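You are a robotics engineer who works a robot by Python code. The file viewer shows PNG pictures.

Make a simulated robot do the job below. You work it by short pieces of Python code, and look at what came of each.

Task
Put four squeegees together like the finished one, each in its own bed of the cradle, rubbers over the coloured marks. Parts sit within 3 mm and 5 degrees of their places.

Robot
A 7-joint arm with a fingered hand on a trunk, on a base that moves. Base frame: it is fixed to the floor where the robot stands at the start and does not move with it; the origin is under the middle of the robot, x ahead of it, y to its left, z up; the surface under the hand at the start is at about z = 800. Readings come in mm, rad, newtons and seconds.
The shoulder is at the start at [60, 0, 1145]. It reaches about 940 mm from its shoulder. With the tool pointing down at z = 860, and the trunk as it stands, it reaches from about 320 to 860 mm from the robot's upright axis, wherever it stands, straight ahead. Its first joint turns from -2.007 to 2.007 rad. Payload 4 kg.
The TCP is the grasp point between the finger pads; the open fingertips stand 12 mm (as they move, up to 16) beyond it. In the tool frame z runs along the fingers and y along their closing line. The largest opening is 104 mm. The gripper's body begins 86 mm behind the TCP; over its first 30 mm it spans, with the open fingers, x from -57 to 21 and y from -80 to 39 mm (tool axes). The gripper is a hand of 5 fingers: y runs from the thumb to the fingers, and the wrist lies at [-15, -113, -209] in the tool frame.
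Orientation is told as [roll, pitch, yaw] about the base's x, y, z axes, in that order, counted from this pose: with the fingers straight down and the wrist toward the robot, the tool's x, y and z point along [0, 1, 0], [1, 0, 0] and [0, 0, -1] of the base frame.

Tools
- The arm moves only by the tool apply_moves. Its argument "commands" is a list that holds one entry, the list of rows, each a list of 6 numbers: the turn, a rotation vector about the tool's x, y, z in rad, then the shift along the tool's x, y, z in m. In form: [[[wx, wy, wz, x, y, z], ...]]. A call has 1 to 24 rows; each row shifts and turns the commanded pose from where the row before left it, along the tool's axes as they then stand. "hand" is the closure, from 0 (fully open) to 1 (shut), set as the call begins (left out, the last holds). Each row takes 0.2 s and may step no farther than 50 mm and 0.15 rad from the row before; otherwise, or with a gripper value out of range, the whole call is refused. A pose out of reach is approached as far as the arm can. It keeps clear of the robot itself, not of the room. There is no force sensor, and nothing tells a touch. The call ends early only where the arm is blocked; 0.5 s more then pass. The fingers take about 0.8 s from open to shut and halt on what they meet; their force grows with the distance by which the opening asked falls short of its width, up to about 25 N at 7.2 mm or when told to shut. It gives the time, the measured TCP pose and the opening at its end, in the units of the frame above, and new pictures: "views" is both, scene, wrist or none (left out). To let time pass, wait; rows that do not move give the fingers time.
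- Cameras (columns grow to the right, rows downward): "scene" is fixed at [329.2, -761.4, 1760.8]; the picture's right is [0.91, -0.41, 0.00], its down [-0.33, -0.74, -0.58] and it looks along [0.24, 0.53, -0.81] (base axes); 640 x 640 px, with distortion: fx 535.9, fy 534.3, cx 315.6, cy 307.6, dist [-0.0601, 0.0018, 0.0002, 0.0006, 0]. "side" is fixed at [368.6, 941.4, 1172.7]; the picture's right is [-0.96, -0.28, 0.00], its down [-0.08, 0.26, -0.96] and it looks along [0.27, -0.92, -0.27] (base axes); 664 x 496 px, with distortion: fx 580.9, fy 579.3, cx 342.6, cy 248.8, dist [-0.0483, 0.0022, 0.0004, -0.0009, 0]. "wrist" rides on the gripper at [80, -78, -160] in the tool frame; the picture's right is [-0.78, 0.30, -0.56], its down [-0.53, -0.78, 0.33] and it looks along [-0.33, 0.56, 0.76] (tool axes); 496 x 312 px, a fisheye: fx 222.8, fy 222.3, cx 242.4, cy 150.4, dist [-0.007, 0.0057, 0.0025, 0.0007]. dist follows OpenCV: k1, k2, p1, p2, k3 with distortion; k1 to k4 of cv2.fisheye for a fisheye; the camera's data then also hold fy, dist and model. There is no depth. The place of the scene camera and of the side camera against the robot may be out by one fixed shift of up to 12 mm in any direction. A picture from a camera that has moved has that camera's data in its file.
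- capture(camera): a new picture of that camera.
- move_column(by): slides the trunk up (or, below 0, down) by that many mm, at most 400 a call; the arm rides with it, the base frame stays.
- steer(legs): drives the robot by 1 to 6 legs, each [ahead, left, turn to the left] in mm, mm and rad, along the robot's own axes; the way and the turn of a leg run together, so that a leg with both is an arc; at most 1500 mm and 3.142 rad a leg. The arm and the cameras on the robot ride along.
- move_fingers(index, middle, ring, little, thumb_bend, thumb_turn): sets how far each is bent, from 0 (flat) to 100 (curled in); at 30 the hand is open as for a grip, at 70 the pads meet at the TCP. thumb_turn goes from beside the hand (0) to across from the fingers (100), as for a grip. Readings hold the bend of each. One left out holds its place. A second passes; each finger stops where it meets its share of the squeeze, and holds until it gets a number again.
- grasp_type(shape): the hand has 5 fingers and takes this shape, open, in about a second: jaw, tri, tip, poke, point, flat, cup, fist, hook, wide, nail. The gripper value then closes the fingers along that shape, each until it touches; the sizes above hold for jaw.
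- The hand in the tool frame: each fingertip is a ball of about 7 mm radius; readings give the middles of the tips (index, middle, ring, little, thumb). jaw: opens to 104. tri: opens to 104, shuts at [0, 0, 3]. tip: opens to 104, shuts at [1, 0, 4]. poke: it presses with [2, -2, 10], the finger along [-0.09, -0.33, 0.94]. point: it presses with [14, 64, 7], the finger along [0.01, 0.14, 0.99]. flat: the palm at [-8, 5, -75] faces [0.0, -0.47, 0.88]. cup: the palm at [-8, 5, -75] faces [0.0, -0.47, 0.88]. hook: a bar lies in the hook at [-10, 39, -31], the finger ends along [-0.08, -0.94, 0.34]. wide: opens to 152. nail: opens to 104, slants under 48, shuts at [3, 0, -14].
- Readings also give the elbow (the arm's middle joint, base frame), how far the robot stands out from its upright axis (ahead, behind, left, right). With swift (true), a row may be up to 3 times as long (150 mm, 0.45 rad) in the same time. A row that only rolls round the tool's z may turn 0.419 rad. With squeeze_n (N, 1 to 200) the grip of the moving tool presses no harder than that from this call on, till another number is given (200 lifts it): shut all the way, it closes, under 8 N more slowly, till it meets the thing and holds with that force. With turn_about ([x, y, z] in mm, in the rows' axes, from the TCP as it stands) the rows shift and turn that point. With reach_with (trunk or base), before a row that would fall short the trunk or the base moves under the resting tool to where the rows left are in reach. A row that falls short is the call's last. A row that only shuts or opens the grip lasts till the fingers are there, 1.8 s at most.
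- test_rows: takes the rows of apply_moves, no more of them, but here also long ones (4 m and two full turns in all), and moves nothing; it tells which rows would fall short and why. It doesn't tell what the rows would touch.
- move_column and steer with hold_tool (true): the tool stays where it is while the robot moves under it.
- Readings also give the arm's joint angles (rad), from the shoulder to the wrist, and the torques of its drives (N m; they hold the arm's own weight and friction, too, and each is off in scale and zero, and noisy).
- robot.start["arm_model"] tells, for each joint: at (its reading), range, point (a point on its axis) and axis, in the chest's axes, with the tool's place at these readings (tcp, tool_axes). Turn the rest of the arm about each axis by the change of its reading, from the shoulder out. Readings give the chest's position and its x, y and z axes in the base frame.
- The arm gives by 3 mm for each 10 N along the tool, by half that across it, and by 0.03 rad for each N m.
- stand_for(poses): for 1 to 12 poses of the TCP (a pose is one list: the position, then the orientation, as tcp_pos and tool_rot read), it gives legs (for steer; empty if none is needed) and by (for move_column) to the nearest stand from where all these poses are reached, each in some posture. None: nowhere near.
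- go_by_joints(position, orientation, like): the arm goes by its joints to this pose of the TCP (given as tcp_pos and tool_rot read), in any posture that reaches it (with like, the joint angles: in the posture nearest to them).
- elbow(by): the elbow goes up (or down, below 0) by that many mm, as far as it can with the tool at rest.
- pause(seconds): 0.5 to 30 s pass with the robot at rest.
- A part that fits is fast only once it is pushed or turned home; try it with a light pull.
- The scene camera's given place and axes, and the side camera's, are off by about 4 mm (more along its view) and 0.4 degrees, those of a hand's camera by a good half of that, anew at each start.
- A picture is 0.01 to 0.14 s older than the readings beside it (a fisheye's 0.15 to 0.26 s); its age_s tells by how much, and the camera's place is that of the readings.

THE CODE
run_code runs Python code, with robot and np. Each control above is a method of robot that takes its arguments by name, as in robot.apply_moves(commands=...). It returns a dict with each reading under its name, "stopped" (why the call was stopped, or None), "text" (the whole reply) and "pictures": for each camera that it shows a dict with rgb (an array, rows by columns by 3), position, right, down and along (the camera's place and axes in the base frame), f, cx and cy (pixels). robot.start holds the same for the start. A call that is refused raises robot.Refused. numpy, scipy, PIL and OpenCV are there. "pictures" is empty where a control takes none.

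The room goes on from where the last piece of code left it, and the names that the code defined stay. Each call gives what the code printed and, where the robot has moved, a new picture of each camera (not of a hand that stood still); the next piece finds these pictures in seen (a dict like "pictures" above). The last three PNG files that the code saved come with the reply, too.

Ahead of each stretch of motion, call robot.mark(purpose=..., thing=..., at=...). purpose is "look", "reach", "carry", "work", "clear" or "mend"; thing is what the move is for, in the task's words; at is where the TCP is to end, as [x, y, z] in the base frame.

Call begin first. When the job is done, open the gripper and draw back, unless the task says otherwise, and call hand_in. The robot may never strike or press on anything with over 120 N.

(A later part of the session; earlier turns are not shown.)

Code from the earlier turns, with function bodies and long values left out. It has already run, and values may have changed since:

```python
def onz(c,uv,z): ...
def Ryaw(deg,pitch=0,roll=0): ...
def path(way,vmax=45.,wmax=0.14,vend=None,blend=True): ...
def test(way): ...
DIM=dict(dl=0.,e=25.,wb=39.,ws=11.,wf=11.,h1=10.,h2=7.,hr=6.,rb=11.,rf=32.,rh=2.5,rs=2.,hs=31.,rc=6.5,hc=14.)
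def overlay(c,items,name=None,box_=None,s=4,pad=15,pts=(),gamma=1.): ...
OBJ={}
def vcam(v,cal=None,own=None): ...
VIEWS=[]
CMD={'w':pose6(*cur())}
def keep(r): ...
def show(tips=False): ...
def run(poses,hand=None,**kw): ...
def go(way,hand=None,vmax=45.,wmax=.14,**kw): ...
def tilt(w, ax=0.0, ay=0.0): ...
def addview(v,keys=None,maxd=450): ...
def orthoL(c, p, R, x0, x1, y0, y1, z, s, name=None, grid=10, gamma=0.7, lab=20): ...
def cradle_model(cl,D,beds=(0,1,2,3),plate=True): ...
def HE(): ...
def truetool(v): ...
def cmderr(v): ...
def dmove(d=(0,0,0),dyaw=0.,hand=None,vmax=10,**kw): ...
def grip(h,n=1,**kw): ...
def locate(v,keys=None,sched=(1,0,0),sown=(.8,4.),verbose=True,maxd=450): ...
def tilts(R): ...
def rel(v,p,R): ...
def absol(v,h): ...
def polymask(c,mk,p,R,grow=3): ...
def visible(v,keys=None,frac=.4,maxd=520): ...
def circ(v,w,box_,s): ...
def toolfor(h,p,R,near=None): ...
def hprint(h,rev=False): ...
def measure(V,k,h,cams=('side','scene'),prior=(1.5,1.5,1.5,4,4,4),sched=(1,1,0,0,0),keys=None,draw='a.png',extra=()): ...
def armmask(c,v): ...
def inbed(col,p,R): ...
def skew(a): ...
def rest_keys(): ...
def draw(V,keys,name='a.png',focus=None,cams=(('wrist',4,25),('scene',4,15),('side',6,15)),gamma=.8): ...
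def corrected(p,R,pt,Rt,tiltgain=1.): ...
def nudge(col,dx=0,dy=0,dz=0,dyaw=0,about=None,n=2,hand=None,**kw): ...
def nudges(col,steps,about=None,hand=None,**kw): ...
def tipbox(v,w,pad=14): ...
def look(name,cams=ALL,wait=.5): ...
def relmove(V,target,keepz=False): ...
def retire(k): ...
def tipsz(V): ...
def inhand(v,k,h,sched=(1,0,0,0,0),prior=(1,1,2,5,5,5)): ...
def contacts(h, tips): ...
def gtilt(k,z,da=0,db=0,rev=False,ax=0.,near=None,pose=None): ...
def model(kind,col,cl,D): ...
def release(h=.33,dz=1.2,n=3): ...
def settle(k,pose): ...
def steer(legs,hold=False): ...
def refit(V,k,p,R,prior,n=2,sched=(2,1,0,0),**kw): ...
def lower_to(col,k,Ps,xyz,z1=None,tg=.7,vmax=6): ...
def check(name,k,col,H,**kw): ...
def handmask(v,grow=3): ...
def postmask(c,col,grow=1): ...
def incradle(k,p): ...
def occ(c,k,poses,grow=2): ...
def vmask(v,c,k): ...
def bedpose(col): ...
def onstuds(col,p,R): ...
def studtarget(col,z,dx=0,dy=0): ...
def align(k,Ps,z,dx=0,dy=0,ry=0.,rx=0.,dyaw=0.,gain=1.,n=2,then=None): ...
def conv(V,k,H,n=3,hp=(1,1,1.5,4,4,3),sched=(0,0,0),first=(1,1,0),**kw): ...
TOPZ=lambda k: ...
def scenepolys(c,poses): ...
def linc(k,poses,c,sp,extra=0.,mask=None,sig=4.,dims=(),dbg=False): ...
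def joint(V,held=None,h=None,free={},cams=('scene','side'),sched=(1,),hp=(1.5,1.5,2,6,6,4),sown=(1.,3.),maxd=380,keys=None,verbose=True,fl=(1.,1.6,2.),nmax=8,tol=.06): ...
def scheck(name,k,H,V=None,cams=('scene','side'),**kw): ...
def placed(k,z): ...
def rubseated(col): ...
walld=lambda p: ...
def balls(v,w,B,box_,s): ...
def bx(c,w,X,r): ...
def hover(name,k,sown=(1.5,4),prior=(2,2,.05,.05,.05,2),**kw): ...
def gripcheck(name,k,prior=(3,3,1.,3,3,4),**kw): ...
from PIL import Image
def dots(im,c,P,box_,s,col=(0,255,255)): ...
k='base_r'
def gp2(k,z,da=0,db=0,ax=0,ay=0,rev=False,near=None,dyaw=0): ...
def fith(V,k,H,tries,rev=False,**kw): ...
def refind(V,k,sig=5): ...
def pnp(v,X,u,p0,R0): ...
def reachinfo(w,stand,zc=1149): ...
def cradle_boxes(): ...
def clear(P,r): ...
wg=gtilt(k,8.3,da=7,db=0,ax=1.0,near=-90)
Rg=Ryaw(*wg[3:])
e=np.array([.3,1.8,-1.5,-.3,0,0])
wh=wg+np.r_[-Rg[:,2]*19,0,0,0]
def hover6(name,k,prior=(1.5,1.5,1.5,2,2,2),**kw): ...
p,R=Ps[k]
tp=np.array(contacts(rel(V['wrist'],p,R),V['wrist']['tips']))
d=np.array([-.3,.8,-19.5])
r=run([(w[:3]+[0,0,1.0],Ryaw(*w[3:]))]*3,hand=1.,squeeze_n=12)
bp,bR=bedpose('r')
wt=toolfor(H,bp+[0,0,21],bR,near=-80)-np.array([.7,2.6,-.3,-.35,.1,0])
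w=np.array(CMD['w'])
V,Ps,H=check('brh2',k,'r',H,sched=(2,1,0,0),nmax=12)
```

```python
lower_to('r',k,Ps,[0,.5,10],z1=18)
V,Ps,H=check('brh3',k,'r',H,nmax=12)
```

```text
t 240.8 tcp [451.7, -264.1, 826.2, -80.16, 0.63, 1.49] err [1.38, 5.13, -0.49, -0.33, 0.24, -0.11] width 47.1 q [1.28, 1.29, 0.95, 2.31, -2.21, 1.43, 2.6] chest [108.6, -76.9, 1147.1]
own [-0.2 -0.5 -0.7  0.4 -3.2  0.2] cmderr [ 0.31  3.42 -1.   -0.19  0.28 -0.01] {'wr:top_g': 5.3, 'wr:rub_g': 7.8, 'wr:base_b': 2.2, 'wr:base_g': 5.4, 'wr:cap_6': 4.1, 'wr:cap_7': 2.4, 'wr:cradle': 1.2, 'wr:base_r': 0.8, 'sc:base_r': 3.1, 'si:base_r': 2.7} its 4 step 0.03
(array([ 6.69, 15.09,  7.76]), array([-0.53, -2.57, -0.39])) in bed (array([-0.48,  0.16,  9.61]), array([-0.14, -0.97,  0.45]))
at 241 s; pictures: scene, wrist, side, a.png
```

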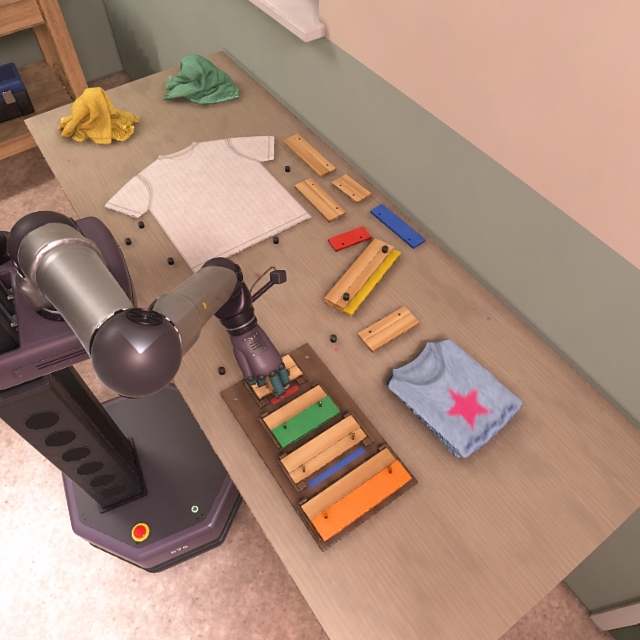

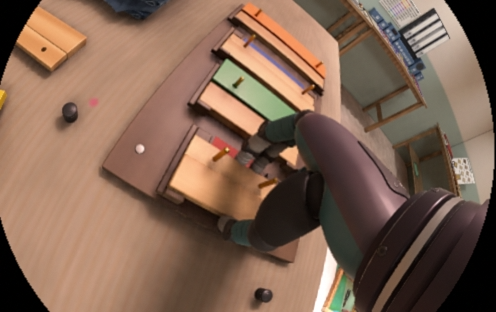

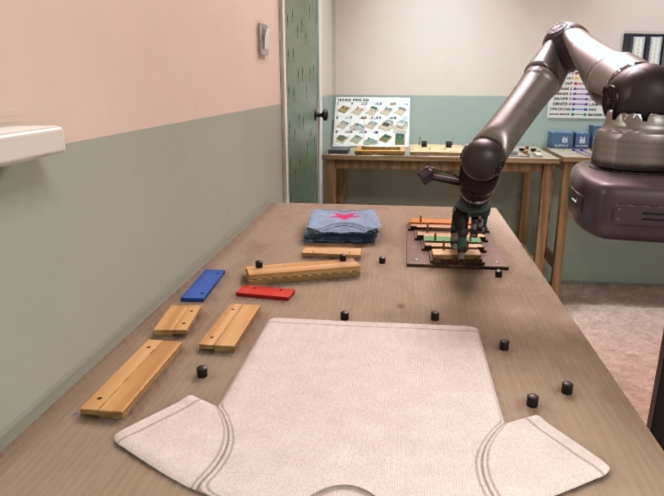

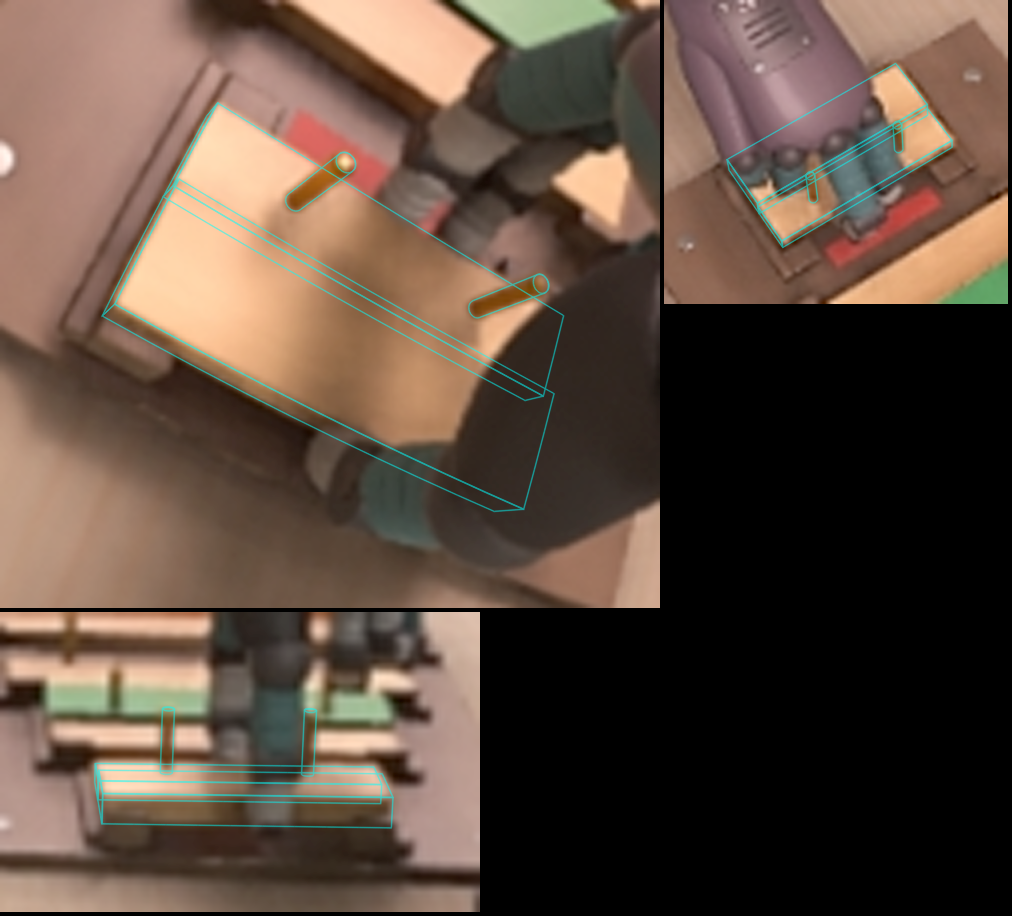

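```python
nudges('r',[(.4,0,-1.5,-.2),(.5,-.1,-3.5,-.3),(.5,-.1,-5.3,-.3)],about=np.array(CMD['w'][:3]))
V,Ps,H=check('brh4',k,'r',H,nmax=12);show(True)
```

```text
t 242.4 tcp [451.4, -265.5, 822.0, -80.56, 0.34, 1.78] err [1.59, 3.72, 0.61, -0.43, -0.04, 0.18] width 47.1 q [1.28, 1.31, 0.94, 2.31, -2.24, 1.45, 2.61] chest [107.9, -77.3, 1150.4]
own [-0.  -0.5 -0.6  1.1 -1.1 -0.7] cmderr [ 0.55  3.06 -0.5  -0.42  0.03  0.36] {'wr:top_g': 3.6, 'wr:rub_g': 8.2, 'wr:base_b': 2.5, 'wr:base_g': 5.4, 'wr:cap_6': 3.9, 'wr:cap_7': 2.9, 'wr:cradle': 1.5, 'wr:base_r': 1.6, 'sc:base_r': 3.3, 'si:base_r': 3.1} its 8 step 0.03
(array([ 6.5 , 15.43,  8.18]), array([-0.75, -2.62, -0.36])) in bed (array([0.1 , 0.9 , 4.49]), array([ 0.34, -0.66, -0.11]))
t 242.4 tcp [451.4, -265.5, 822.0, -80.56, 0.34, 1.78] err [1.59, 3.72, 0.61, -0.43, -0.04, 0.18] width 47.1 q [1.28, 1.31, 0.94, 2.31, -2.24, 1.45, 2.61] chest [107.9, -77.3, 1150.4]
  bend [52.0, 52.0, 100.0, 100.0, 52.0, 100.0] tips [[8.1, 31.5, 3.4], [-9.0, 31.2, 3.7], [-24.8, -3.7, -66.1], [-36.4, -6.4, -69.7], [0.1, -30.5, 2.5]] tau [-0.9, -13.38, 3.43, -0.43, -0.6, 0.65, -0.3]
at 242 s; pictures: scene, wrist, side, a.png
```

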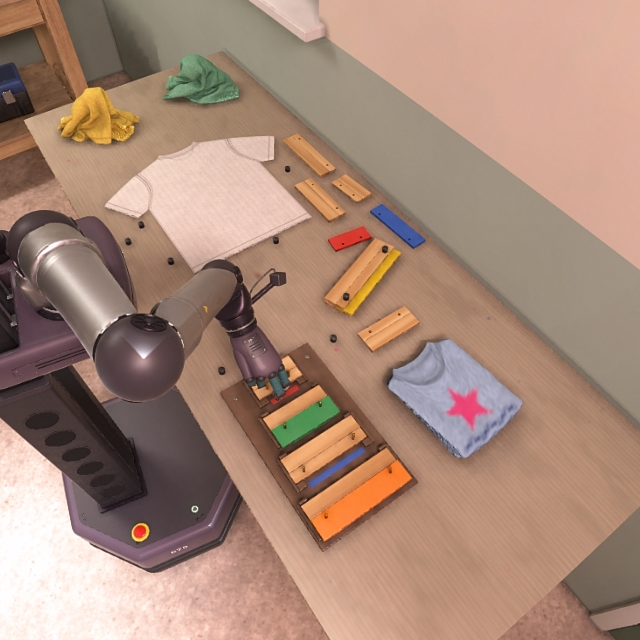

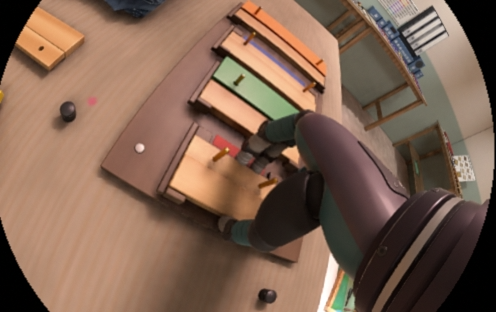

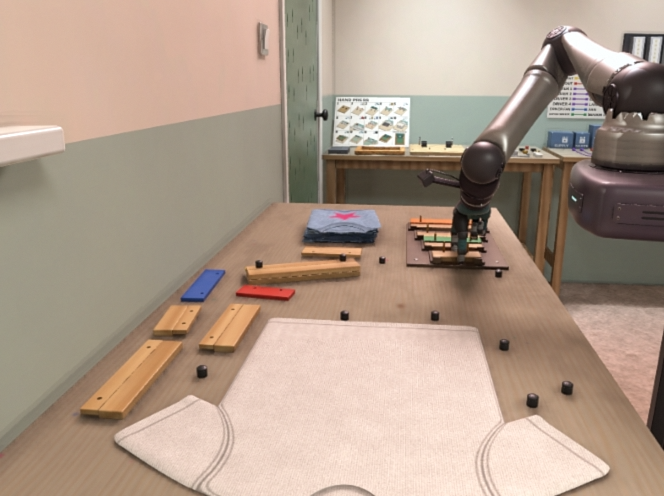

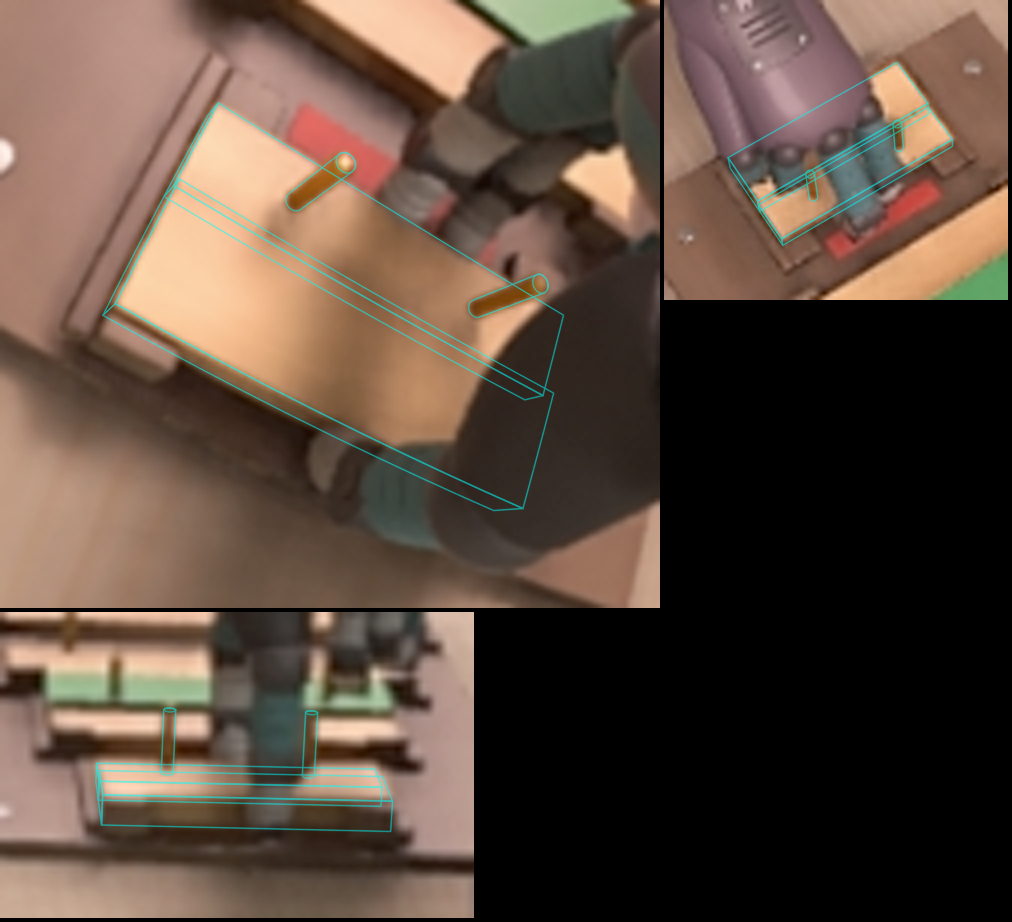

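```python
robot.mark(purpose='clear',thing='red squeegee base',at=[455,-262,868])
w=np.array(CMD['w']);run([(w[:3]+[0,0,dz],Ryaw(*w[3:])) for dz in (.8,1,6,20,36,46)],hand=1-63/104)
V=look('brs');show()
o=OBJ[k];o.update(held=False,dz=DIM['pt']);o['p'],o['R']=bedpose('r')
Ps=joint(V,free={k:[1,1,2,2,2,1]},sched=(2,1,0),nmax=12);print(inbed('r',*Ps[k]))
Ps=joint(V,free={k:[1,1,.05,.05,.05,1],'base_g':[1,1,.05,.05,.05,1],'rub_g':[1,1,.05,.05,.05,1]},sched=(1,0),nmax=12)
for kk in Ps:
    if kk in (k,'base_g','rub_g'): print(kk,inbed(kk[-1],*Ps[kk]));settle(kk,Ps[kk])
draw(V,[k,'rub_g'])
cs=vcam(V['scene'])
print([onz(cs,np.array(u,float),823.5).round(0) for u in ((375,238),(323,297),(390,246),(337,309))])
```

```text
t 245.3 tcp [449.4, -266.2, 868.7, -80.56, 0.34, 1.78] err [-0.41, 3.02, 1.31, -0.43, -0.04, 0.18] width 63.7 q [1.33, 1.19, 1.08, 2.36, -2.09, 1.44, 2.54] chest [108.4, -76.8, 1147.3]
own [-0.1 -0.  -0.5  3.9 -2.9 -0.1] cmderr [-0.09  2.68 -0.24 -0.43  0.18  0.36] {'wr:top_g': 2.8, 'wr:rub_g': 7.3, 'wr:base_b': 1.8, 'wr:base_g': 3.9, 'wr:base_r': 1.3, 'wr:cap_6': 3.0, 'wr:cap_7': 2.6, 'wr:cradle': 3.3, 'sc:base_r': 1.0, 'si:base_r': 2.2} its 9 step 0.06
(array([ 0.32,  1.02, -0.05]), array([-0.51,  0.31,  0.25]))
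own [-0.4  0.1 -0.6  3.1 -4.5  0.5] cmderr [-0.35  2.81 -0.29 -0.39  0.12  0.44] {'wr:top_g': 3.3, 'wr:rub_g': 6.2, 'wr:base_b': 2.3, 'wr:base_g': 2.4, 'wr:base_r': 2.6, 'wr:cap_6': 4.0, 'wr:cap_7': 3.0, 'wr:cradle': 3.2, 'sc:base_r': 1.9, 'sc:base_g': 4.1, 'sc:rub_g': 1.9, 'si:base_r': 1.5, 'si:base_g': 2.8, 'si:rub_g': 4.1} its 7 step 0.06
rub_g (array([-0.19,  0.92,  7.08]), array([-0.  ,  0.01, -0.13]))
base_g (array([ 0.54,  0.85, -0.  ]), array([-0.01,  0.  , -0.08]))
base_r (array([ 0.38,  0.93, -0.  ]), array([-0.01,  0.  ,  0.18]))
[array([818., -16., 824.]), array([ 630., -126.,  824.]), array([838., -54., 824.]), array([ 644., -168.,  824.])]
at 245 s; pictures: scene, wrist, side, a.png
```

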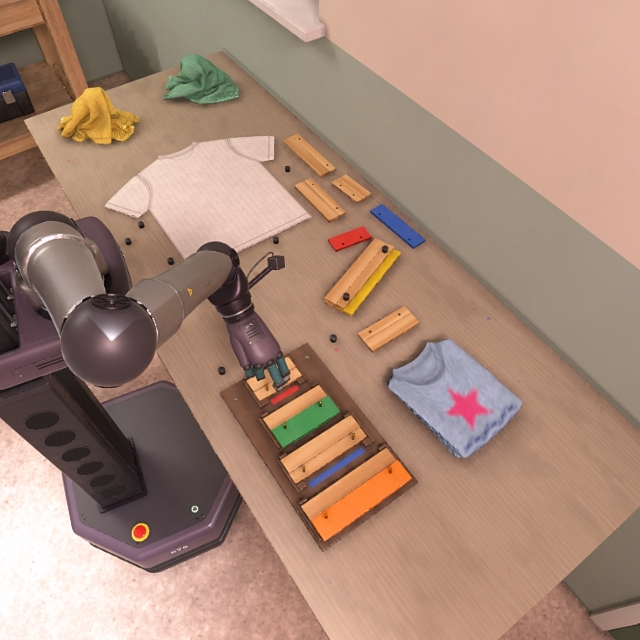

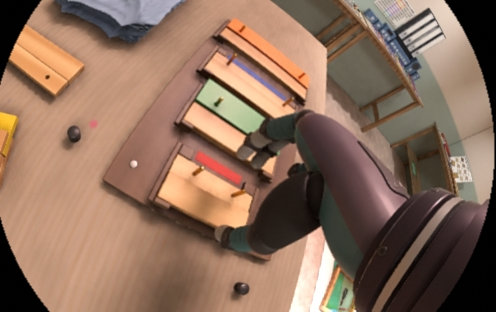

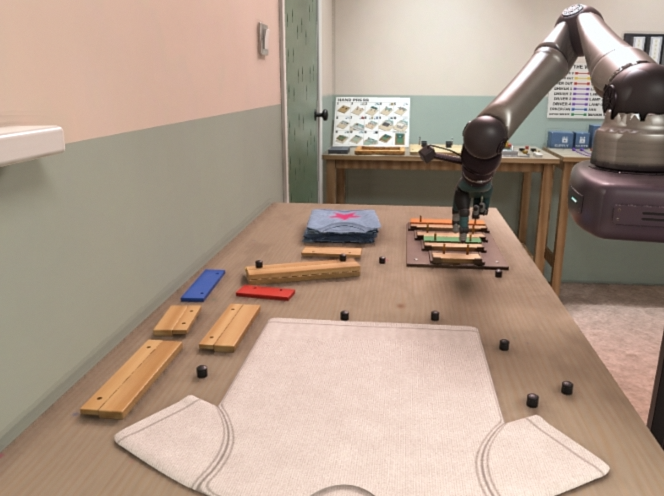

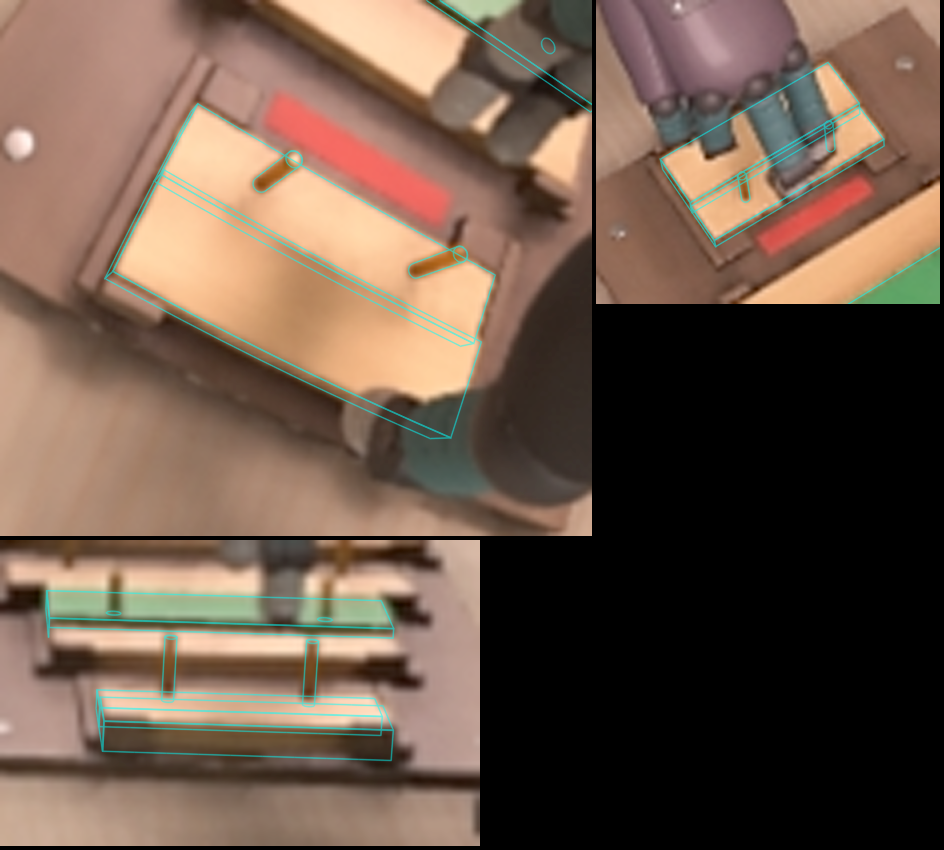

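```python
k='rub_r'
wg=gp2(k,-7,da=1.8,db=1.5,near=90);print(wg.round(1))
wh=wg+[0,0,62,0,0,0]
way=[[480,-235,885,-70,0,1],[730,-10,880,80,0,0],list(wh)]
print(test(way))
robot.mark(purpose='reach',thing='red rubber',at=[float(x) for x in wg[:3]])
go(way,wmax=.148)
keep(robot.grasp_type(shape='nail'))
V=hover('a10',k,sched=(2,1,0),nmax=12)
Image.fromarray(overlay(vcam(V['wrist']),[],box_=np.array([130,110,330,310]),s=6,gamma=.8)).save('b.png')
```

```text
[771.4  24.3 794.5  92.2   0.    0. ]
every row is in reach
fingertips at the last pose, as now bent (base frame): [[761.0, 64.0, 850.0], [779.0, 64.0, 850.0], [797.0, 19.0, 909.0], [808.0, 18.0, 916.0], [774.0, -14.0, 851.0]]
t 252.4 tcp [772.8, 25.6, 856.0, 91.73, 0.23, 0.23] err [1.42, 1.3, -0.46, -0.49, 0.23, 0.23] width 104.1 q [0.04, 1.25, 0.04, 0.91, -2.46, -1.13, 1.18] chest [108.0, -75.5, 1148.9]
  bend [30.0, 93.0, 95.0, 96.0, 30.0, 97.0] tips [[0.6, 59.4, 2.0], [-9.4, -3.9, -47.8], [-25.3, -6.3, -54.7], [-36.0, -8.0, -62.2], [0.4, -60.7, 2.0]] tau [-1.09, -22.25, -0.12, -8.5, 0.52, -0.52, -0.31]
own [-0.6  1.   0.4 -2.6 -4.3 -0.9] cmderr [ 0.67  0.58  0.39 -0.64  0.33  0.08] {'wr:top_b': 1.3, 'wr:rub_b': 3.0, 'wr:rub_r': 1.8, 'wr:cap_4': 0.9, 'sc:rub_r': 1.8, 'si:rub_r': 1.2} its 5 step 0.03
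moved [-0.1   0.41 -0.01] 0.01 tips over table [ 53.  103.2  53.7] tips in part [[2.6, 71.3, 53.1], [12.0, 8.2, 103.2], [1.5, -48.8, 53.8]]
at 252 s; pictures: scene, wrist, side, a.png, b.png
```

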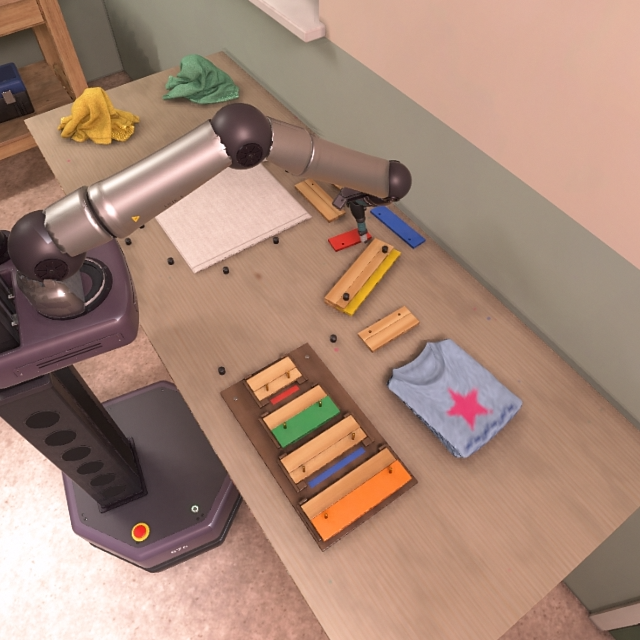

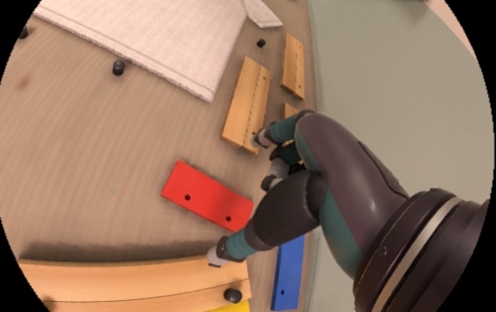

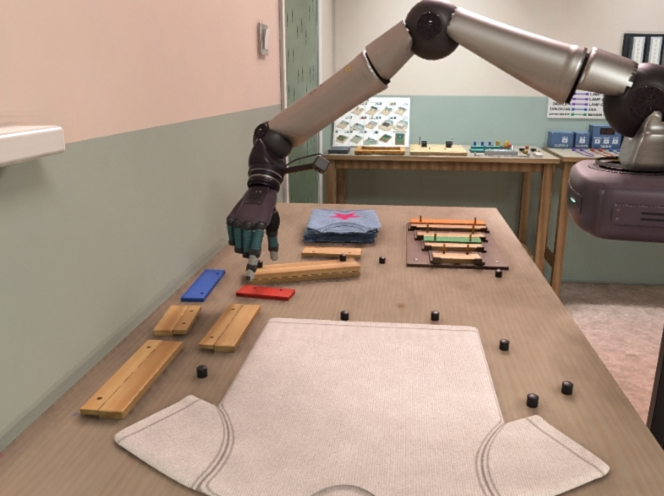

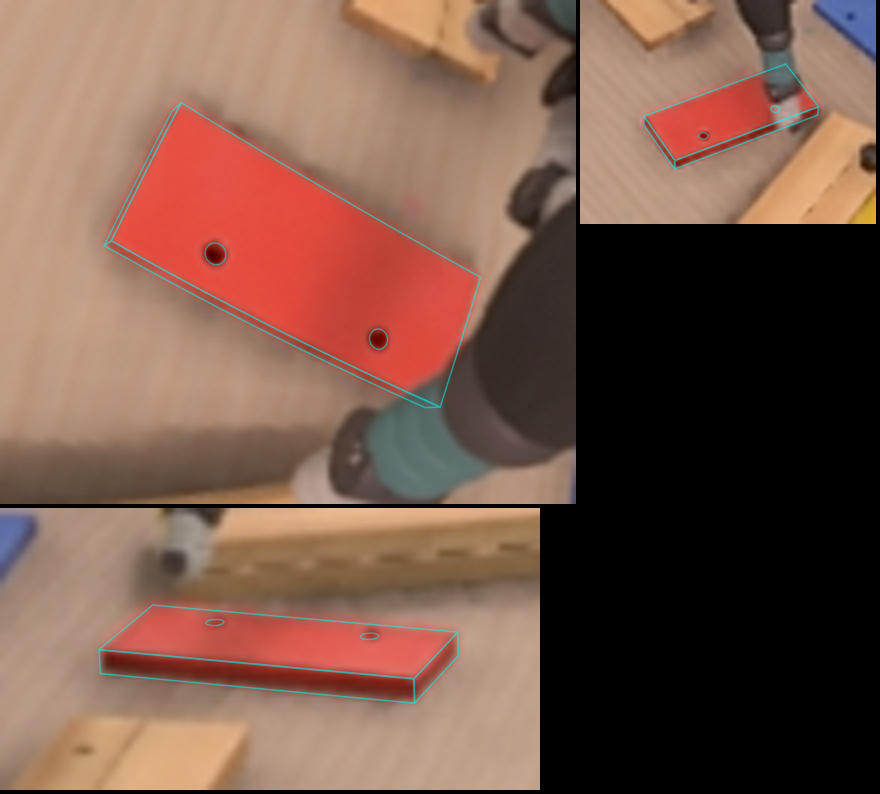

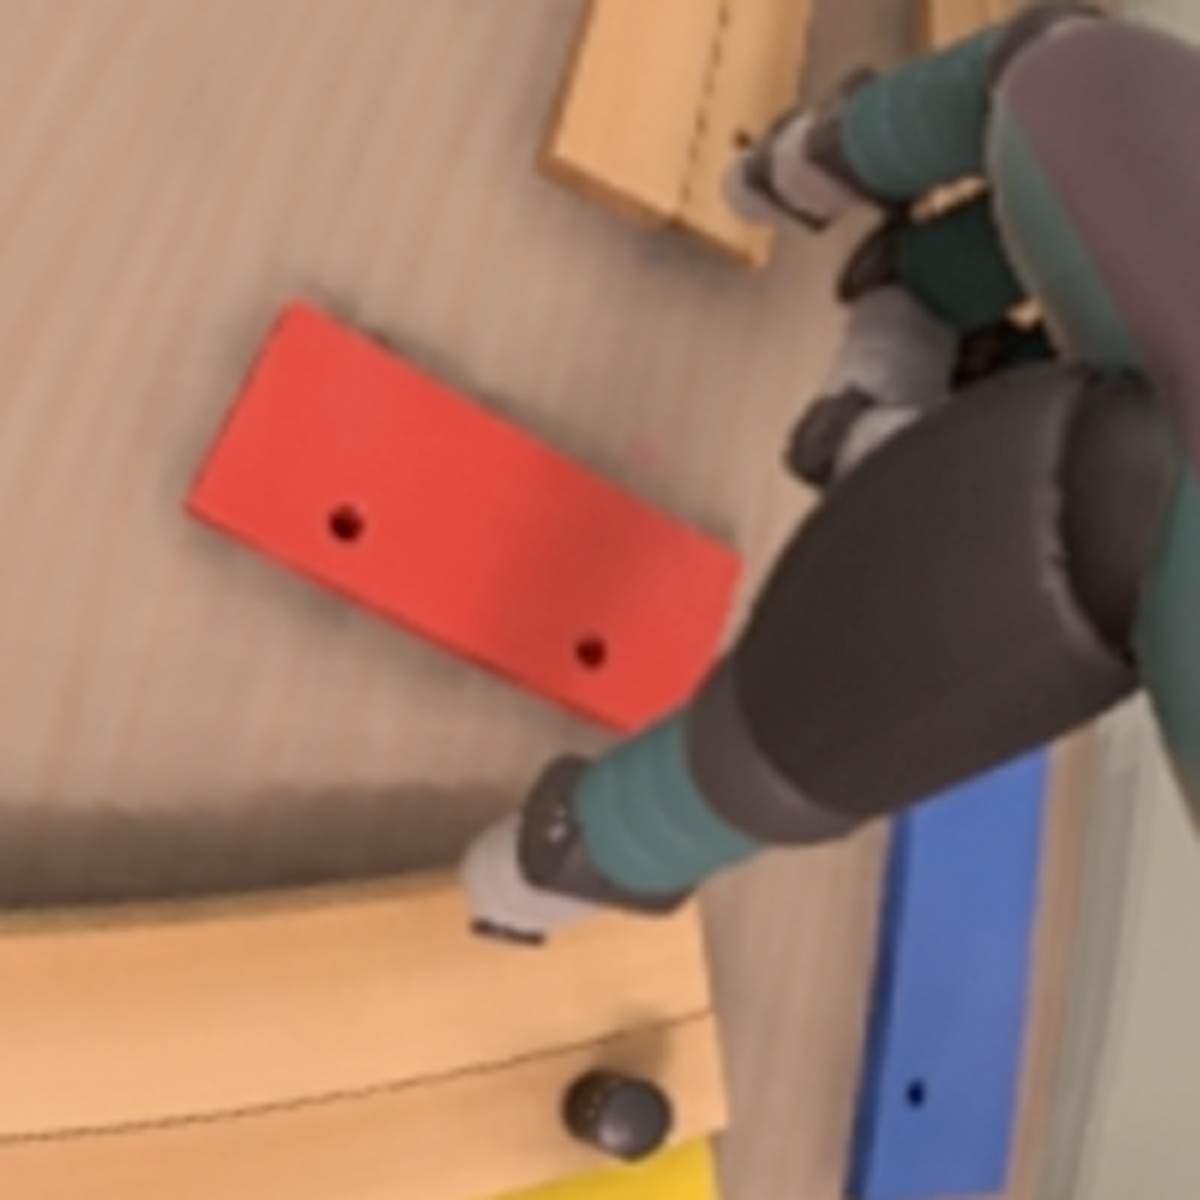

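```python
c=vcam(V['wrist']);o=OBJ[k]
P=[onz(c,np.array([130+u/6-.5,110+v/6-.5]),823.5) for u,v in ((0,937),(250,915),(460,892))]
Q=np.array([o['R'].T@(q-o['p']) for q in P]);print(Q.round(1))
f=np.polyfit(Q[:,0],Q[:,1],1);print('edge y at x=0, 8',np.polyval(f,[0,8]),f)
v=[u for u in VIEWS if u['name']=='rowr'][0];v2=[u for u in VIEWS if u['name']=='rosi'][0]
Image.fromarray(balls(v2,v,[((1,-51,-14.5),8),((1,-30.7,-15.3),7),((1,31,-13.7),7),((2,48,-14),7.5)],np.array([240,195,305,255]),12)).save('b.png')
```

```text
[[-51.1 -83.   22. ]
 [-19.4 -65.2  22. ]
 [ 10.2 -49.6  22. ]]
edge y at x=0, 8 [-54.97263563 -50.61332854] [  0.54491339 -54.97263563]
at 252 s; pictures: b.png
```

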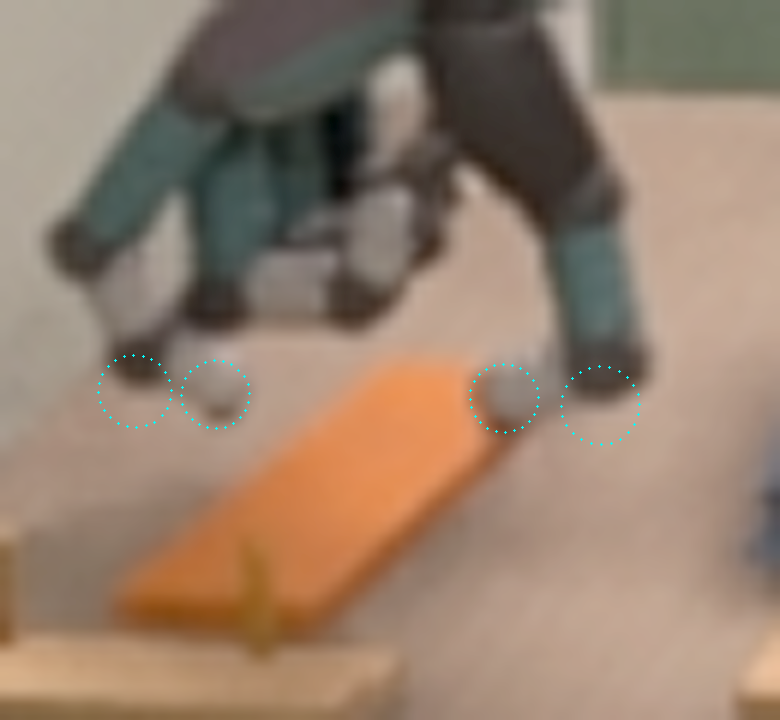

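```python
e=cmderr(V['wrist']);wg=gp2(k,-7,da=1.8,db=1.4,near=90)
w0=np.array(CMD['w']);w1=wg-e+[0,0,17,0,0,0]
run([((w0+(w1-w0)*t)[:3],Ryaw(*(w0+(w1-w0)*t)[3:])) for t in (.03,.12,.35,.65,.9,1)],hand=1-46.5/104,squeeze_n=12)
V=hover('a11',k,sched=(1,0),nmax=12)
```

```text
t 254.7 tcp [773.3, 25.4, 810.9, 92.65, 0.06, -0.23] err [2.69, 1.36, -0.17, -0.22, 0.39, -0.15] width 46.5 q [0.03, 1.34, 0.03, 0.86, -2.44, -1.11, 1.12] chest [108.1, -75.4, 1148.9]
  bend [61.0, 93.0, 95.0, 96.0, 39.0, 100.0] tips [[0.8, 29.9, -13.6], [-9.4, -3.9, -47.8], [-25.5, -7.4, -55.9], [-37.2, -8.1, -61.9], [0.9, -31.0, -14.2]] tau [-1.0, -22.65, -0.24, -7.85, 0.5, -0.55, -0.31]
own [ 0.9 -0.3  0.1 -6.5 -2.8 -1.3] cmderr [ 1.15  0.74  0.42 -0.32  0.66 -0.17] {'wr:top_b': 2.9, 'wr:top_r': 1.2, 'wr:rub_b': 5.1, 'wr:rub_r': 1.3, 'wr:cap_4': 1.4, 'sc:rub_r': 1.4, 'si:rub_r': 1.6} its 7 step 0.05
moved [ 0.06 -0.12 -0.01] -0.1 tips over table [23.5 57.9 24.4] tips in part [[1.1, 41.9, 23.5], [11.4, 8.4, 57.9], [1.5, -19.0, 24.4]]
at 255 s; pictures: scene, wrist, side, a.png
```

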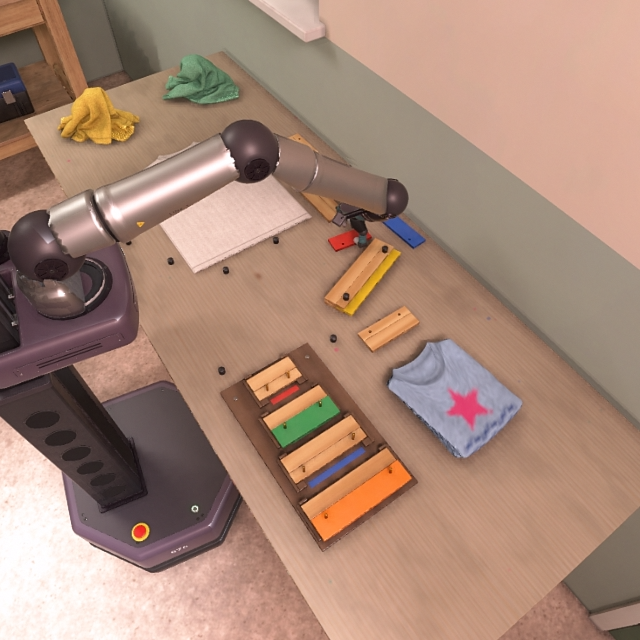

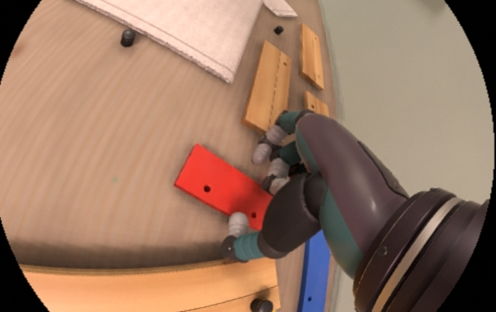

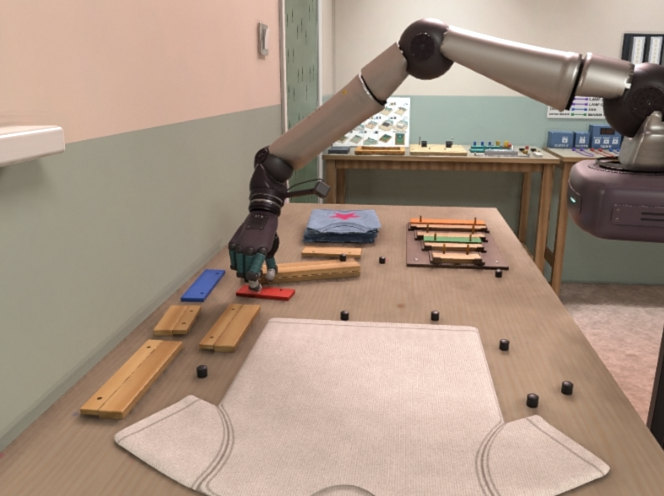

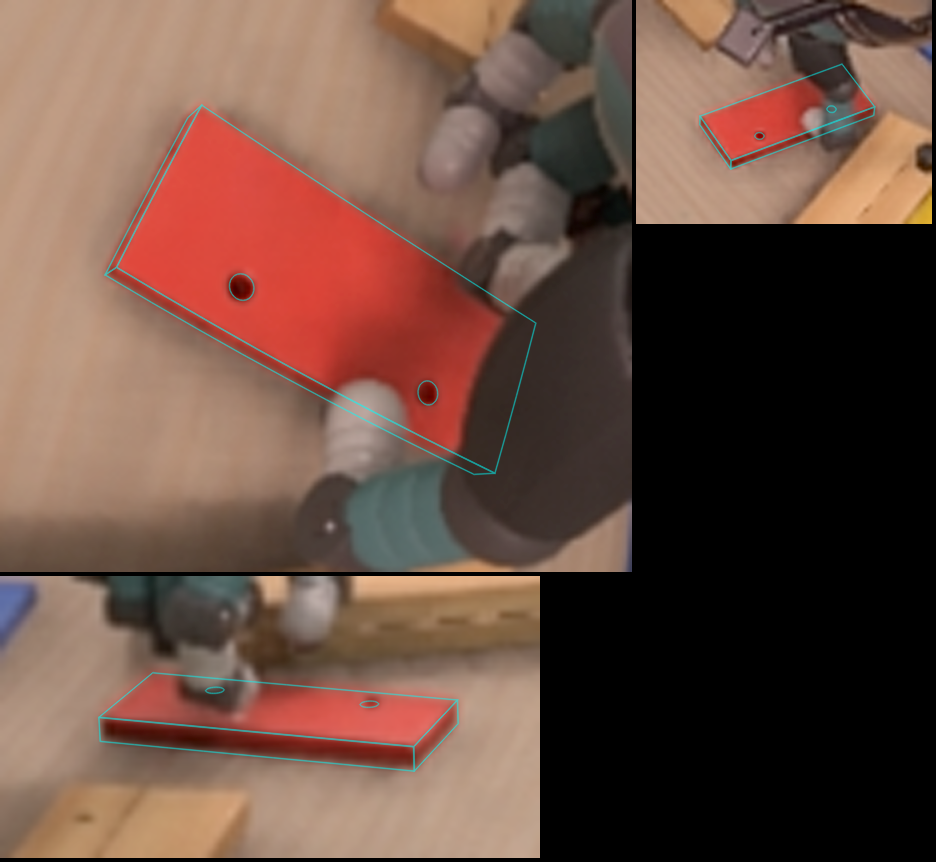

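```python
dmove(OBJ[k]['R']@[-.5,0,-17],vmax=8)
grip(1,squeeze_n=5)
V,Ps,H=gripcheck('rrg',k,nmax=12)
```

```text
t 257.5 tcp [771.7, 25.8, 792.9, 92.65, 0.06, -0.11] err [1.59, 1.78, -1.17, -0.22, 0.39, -0.03] width 36.8 q [0.03, 1.38, 0.03, 0.84, -2.44, -1.09, 1.11] chest [108.1, -75.5, 1148.9]
  bend [67.0, 99.0, 100.0, 100.0, 46.0, 100.0] tips [[2.5, 24.8, -13.6], [-9.1, -4.5, -56.7], [-25.0, -6.4, -63.9], [-35.8, -7.1, -68.8], [1.3, -25.7, -14.9]] tau [-1.18, -22.76, -0.01, -8.26, 0.53, -0.57, -0.31]
own [-0.2  0.8  0.4 -3.5 -1.3 -1.7] cmderr [ 0.84  1.38 -0.51 -0.21  0.52 -0.15] {'wr:top_b': 2.0, 'wr:top_r': 1.2, 'wr:rub_b': 3.5, 'wr:rub_r': 1.1, 'wr:cap_4': 2.6, 'sc:rub_r': 1.9, 'si:rub_r': 1.7} its 5 step 0.06
(array([  1.63, -10.9 ,  -7.48]), array([-0.63,  0.48,  0.39])) moved [-0.2  1.7 -0.4] [-0.25  0.44] contacts [[-1.2, 35.8, 5.7], [10.3, 7.0, 49.2], [0.4, -14.7, 7.6]] little [36.9  4.7 61.6]
at 258 s; pictures: scene, wrist, side, a.png
```

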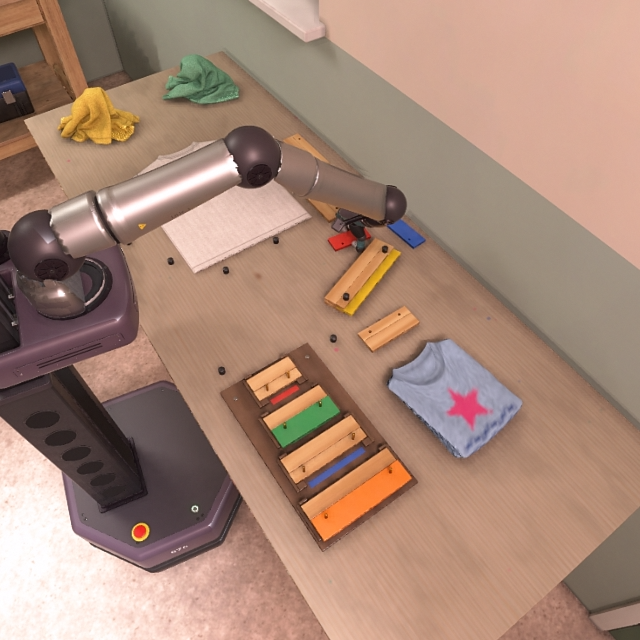

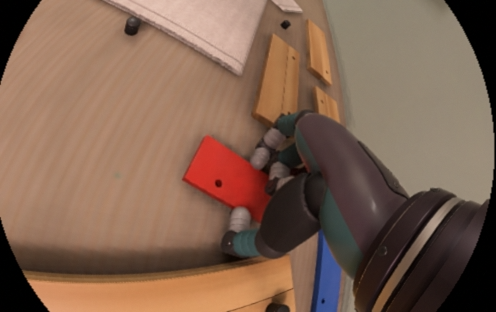

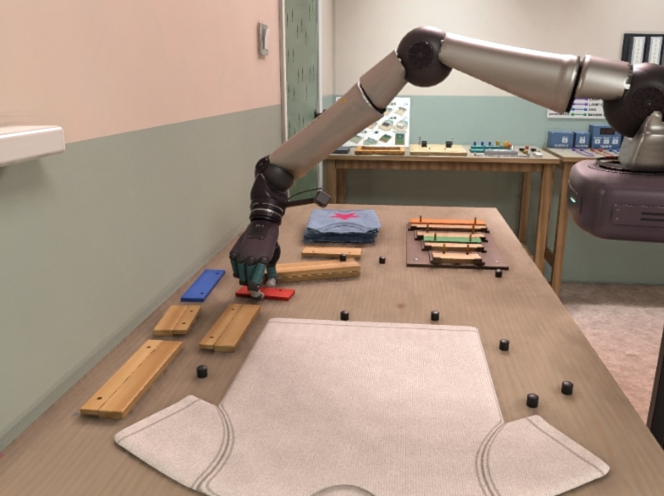

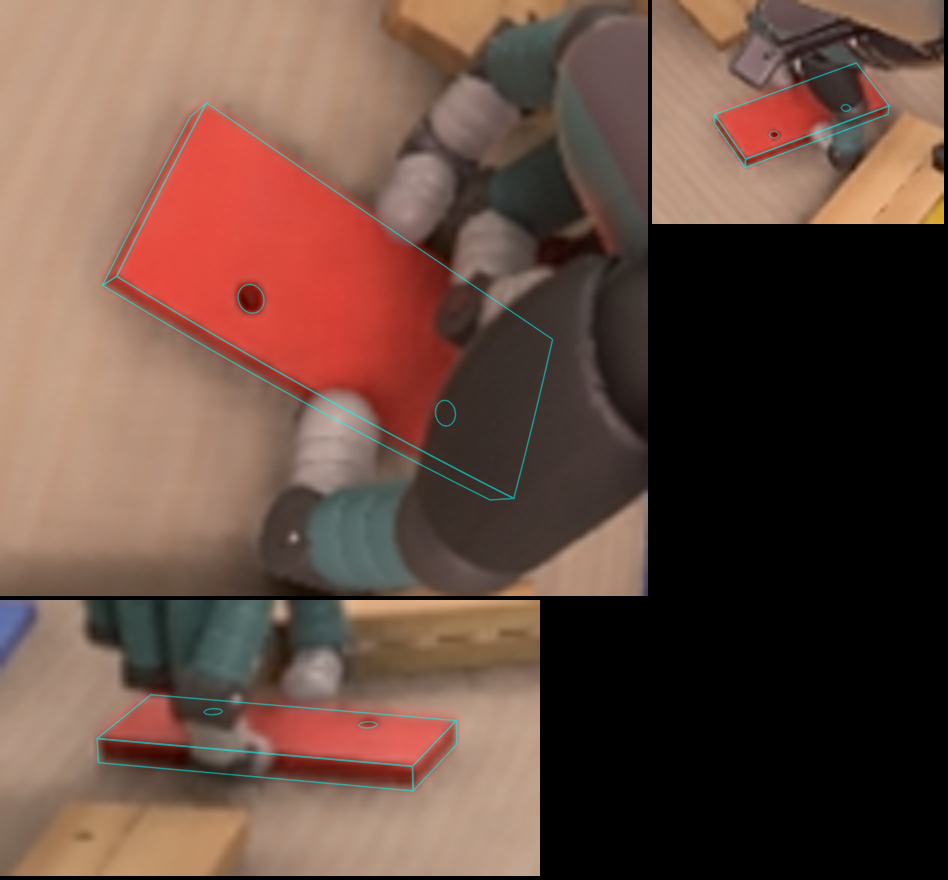

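```python
retire(k)
pt,Rt=studtarget('r',39);wt=toolfor(H,pt,Rt,near=-80)-np.array([0,2.7,-.3,-.4,.2,.3]);print(wt.round(1))
robot.mark(purpose='carry',thing='red rubber',at=[float(x) for x in toolfor(H,*studtarget('r',8),near=-80)[:3]])
w=np.array(CMD['w']);lift=[(w[:3]+[0,0,dz],Ryaw(*w[3:])) for dz in (5,13,21,33)]
way=[w+[0,0,33,0,0,0],[w[0]-15,w[1]-5,872,w[3]-8,0,0],[wt[0]+35,wt[1]+35,868,wt[3]+14,wt[4],wt[5]],wt]
print(test([list(x) for x in way]))
run(lift+path([list(x) for x in way],vmax=36,wmax=.14))
V,Ps,H=scheck('rrh',k,H,sched=(3,2,1,0,0),hp=(1.5,1.5,2,4,10,4),nmax=12)
```

```text
[ 4.596e+02 -2.939e+02  8.400e+02 -7.910e+01  4.000e-01 -8.000e-01]
every row is in reach
fingertips at the last pose, as now bent (base frame): [[467.0, -318.0, 853.0], [451.0, -292.0, 896.0], [435.0, -294.0, 903.0], [424.0, -295.0, 909.0], [456.0, -269.0, 855.0]]
t 264.8 tcp [460.8, -290.1, 841.3, -79.24, 0.17, -0.63] err [1.2, 3.84, 1.25, -0.12, -0.26, 0.15] width 36.7 q [-0.22, 0.93, -0.64, 2.26, 0.58, -0.2, 0.66] chest [109.4, -76.0, 1149.8]
own [ 0.1 -0.1 -0.4  5.5 -2.7 -0.8] cmderr [ 0.38  2.87  0.57 -0.12  0.15  0.16] {'wr:top_g': 3.7, 'wr:rub_g': 10.9, 'wr:base_b': 4.0, 'wr:base_g': 4.1, 'wr:base_r': 3.4, 'wr:cap_6': 4.3, 'wr:cradle': 3.0, 'wr:rub_r': 0.6, 'sc:rub_r': 0.8, 'si:rub_r': 1.7} its 8 step 0.06
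(array([  2.29, -10.53,  -7.65]), array([-0.15, -0.41,  1.2 ])) {'far': [-1.04, 0.48, 39.57], 'near': [-1.05, 0.02, 40.47], 'rot': [-0.42, -1.03, -0.53]}
at 265 s; pictures: scene, wrist, side, a.png
```

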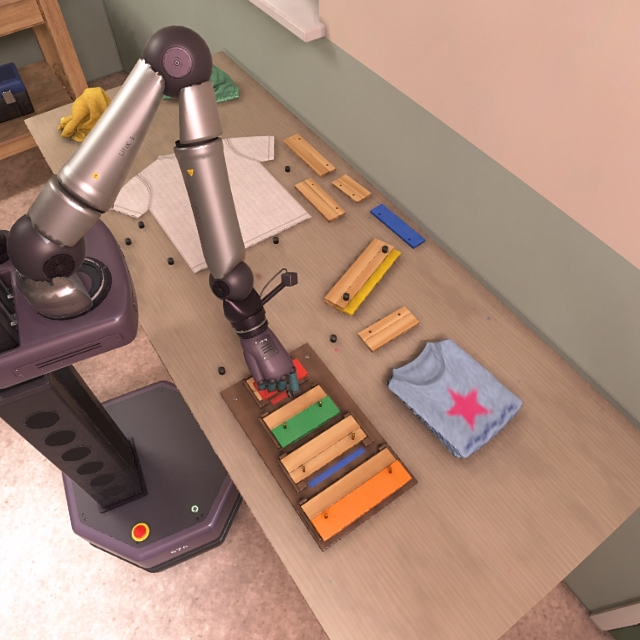

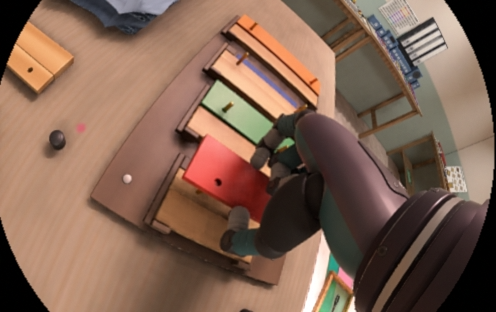

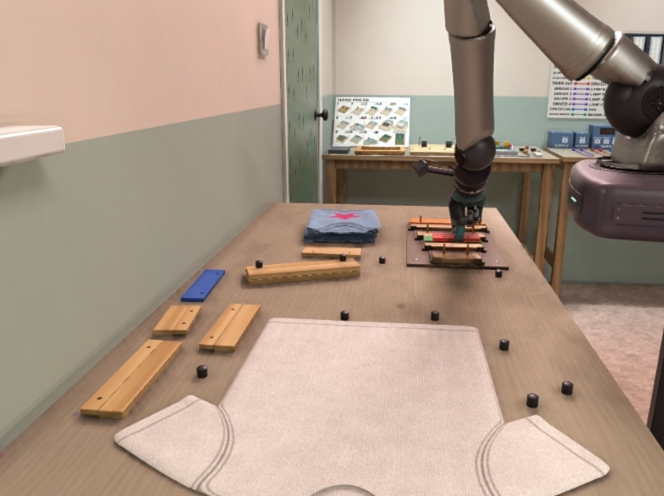

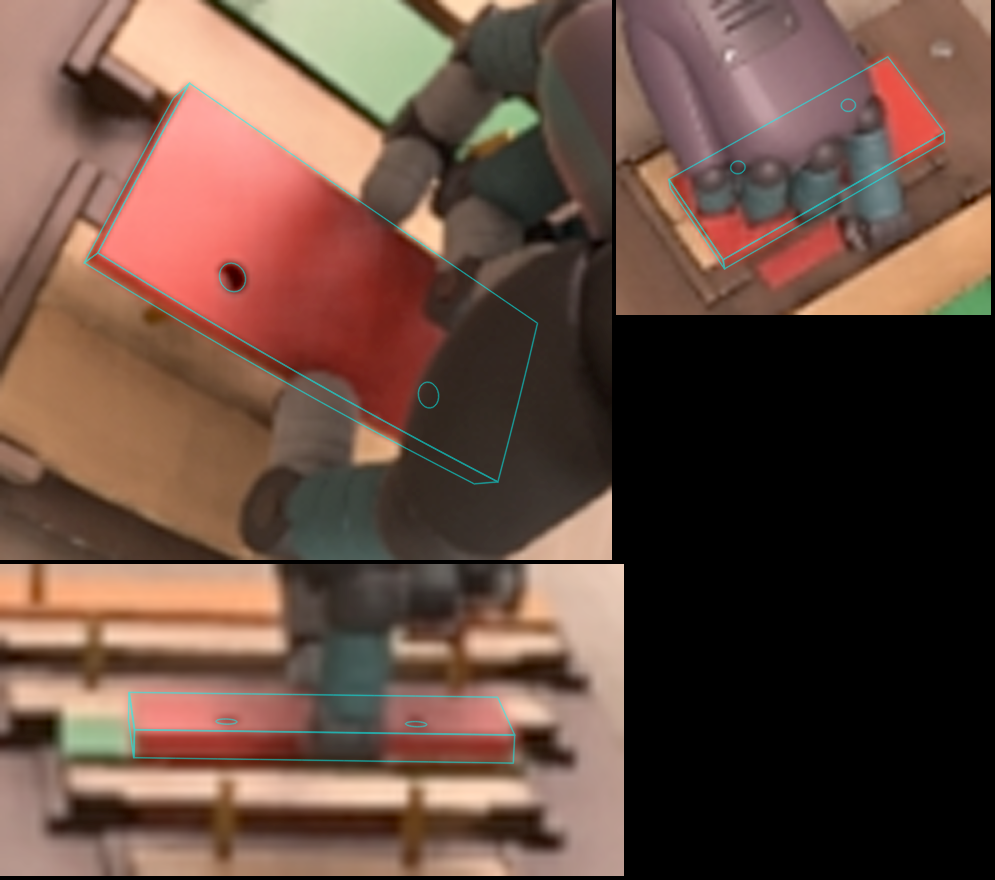

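```python
align(k,Ps,33.5,ry=-1.0,rx=-.4,n=2)
V,Ps,H=scheck('rrh2',k,H,sched=(1,0,0),nmax=12)
```

```text
t 266.1 tcp [459.0, -290.2, 833.4, -79.24, 0.17, -0.63] err [0.34, 3.68, -0.13, -0.65, -0.24, 0.12] width 36.7 q [-0.2, 0.95, -0.61, 2.26, 0.57, -0.22, 0.66] chest [109.5, -76.1, 1149.8]
own [-0.4 -0.2 -0.7  4.2  0.8 -1.8] cmderr [ 0.17  3.13  0.52 -0.62  0.15  0.09] {'wr:top_g': 4.1, 'wr:rub_g': 6.7, 'wr:base_b': 2.1, 'wr:base_g': 4.1, 'wr:base_r': 4.6, 'wr:cap_6': 4.7, 'wr:cradle': 1.9, 'wr:rub_r': 2.0, 'sc:rub_r': 1.2, 'si:rub_r': 2.6} its 8 step 0.05
(array([  2.3 , -10.35,  -7.57]), array([-0.42, -0.57,  1.15])) {'far': [0.03, 0.11, 32.82], 'near': [0.02, -0.28, 33.89], 'rot': [-0.13, -1.23, -0.44]}
at 266 s; pictures: scene, wrist, side, a.png
```

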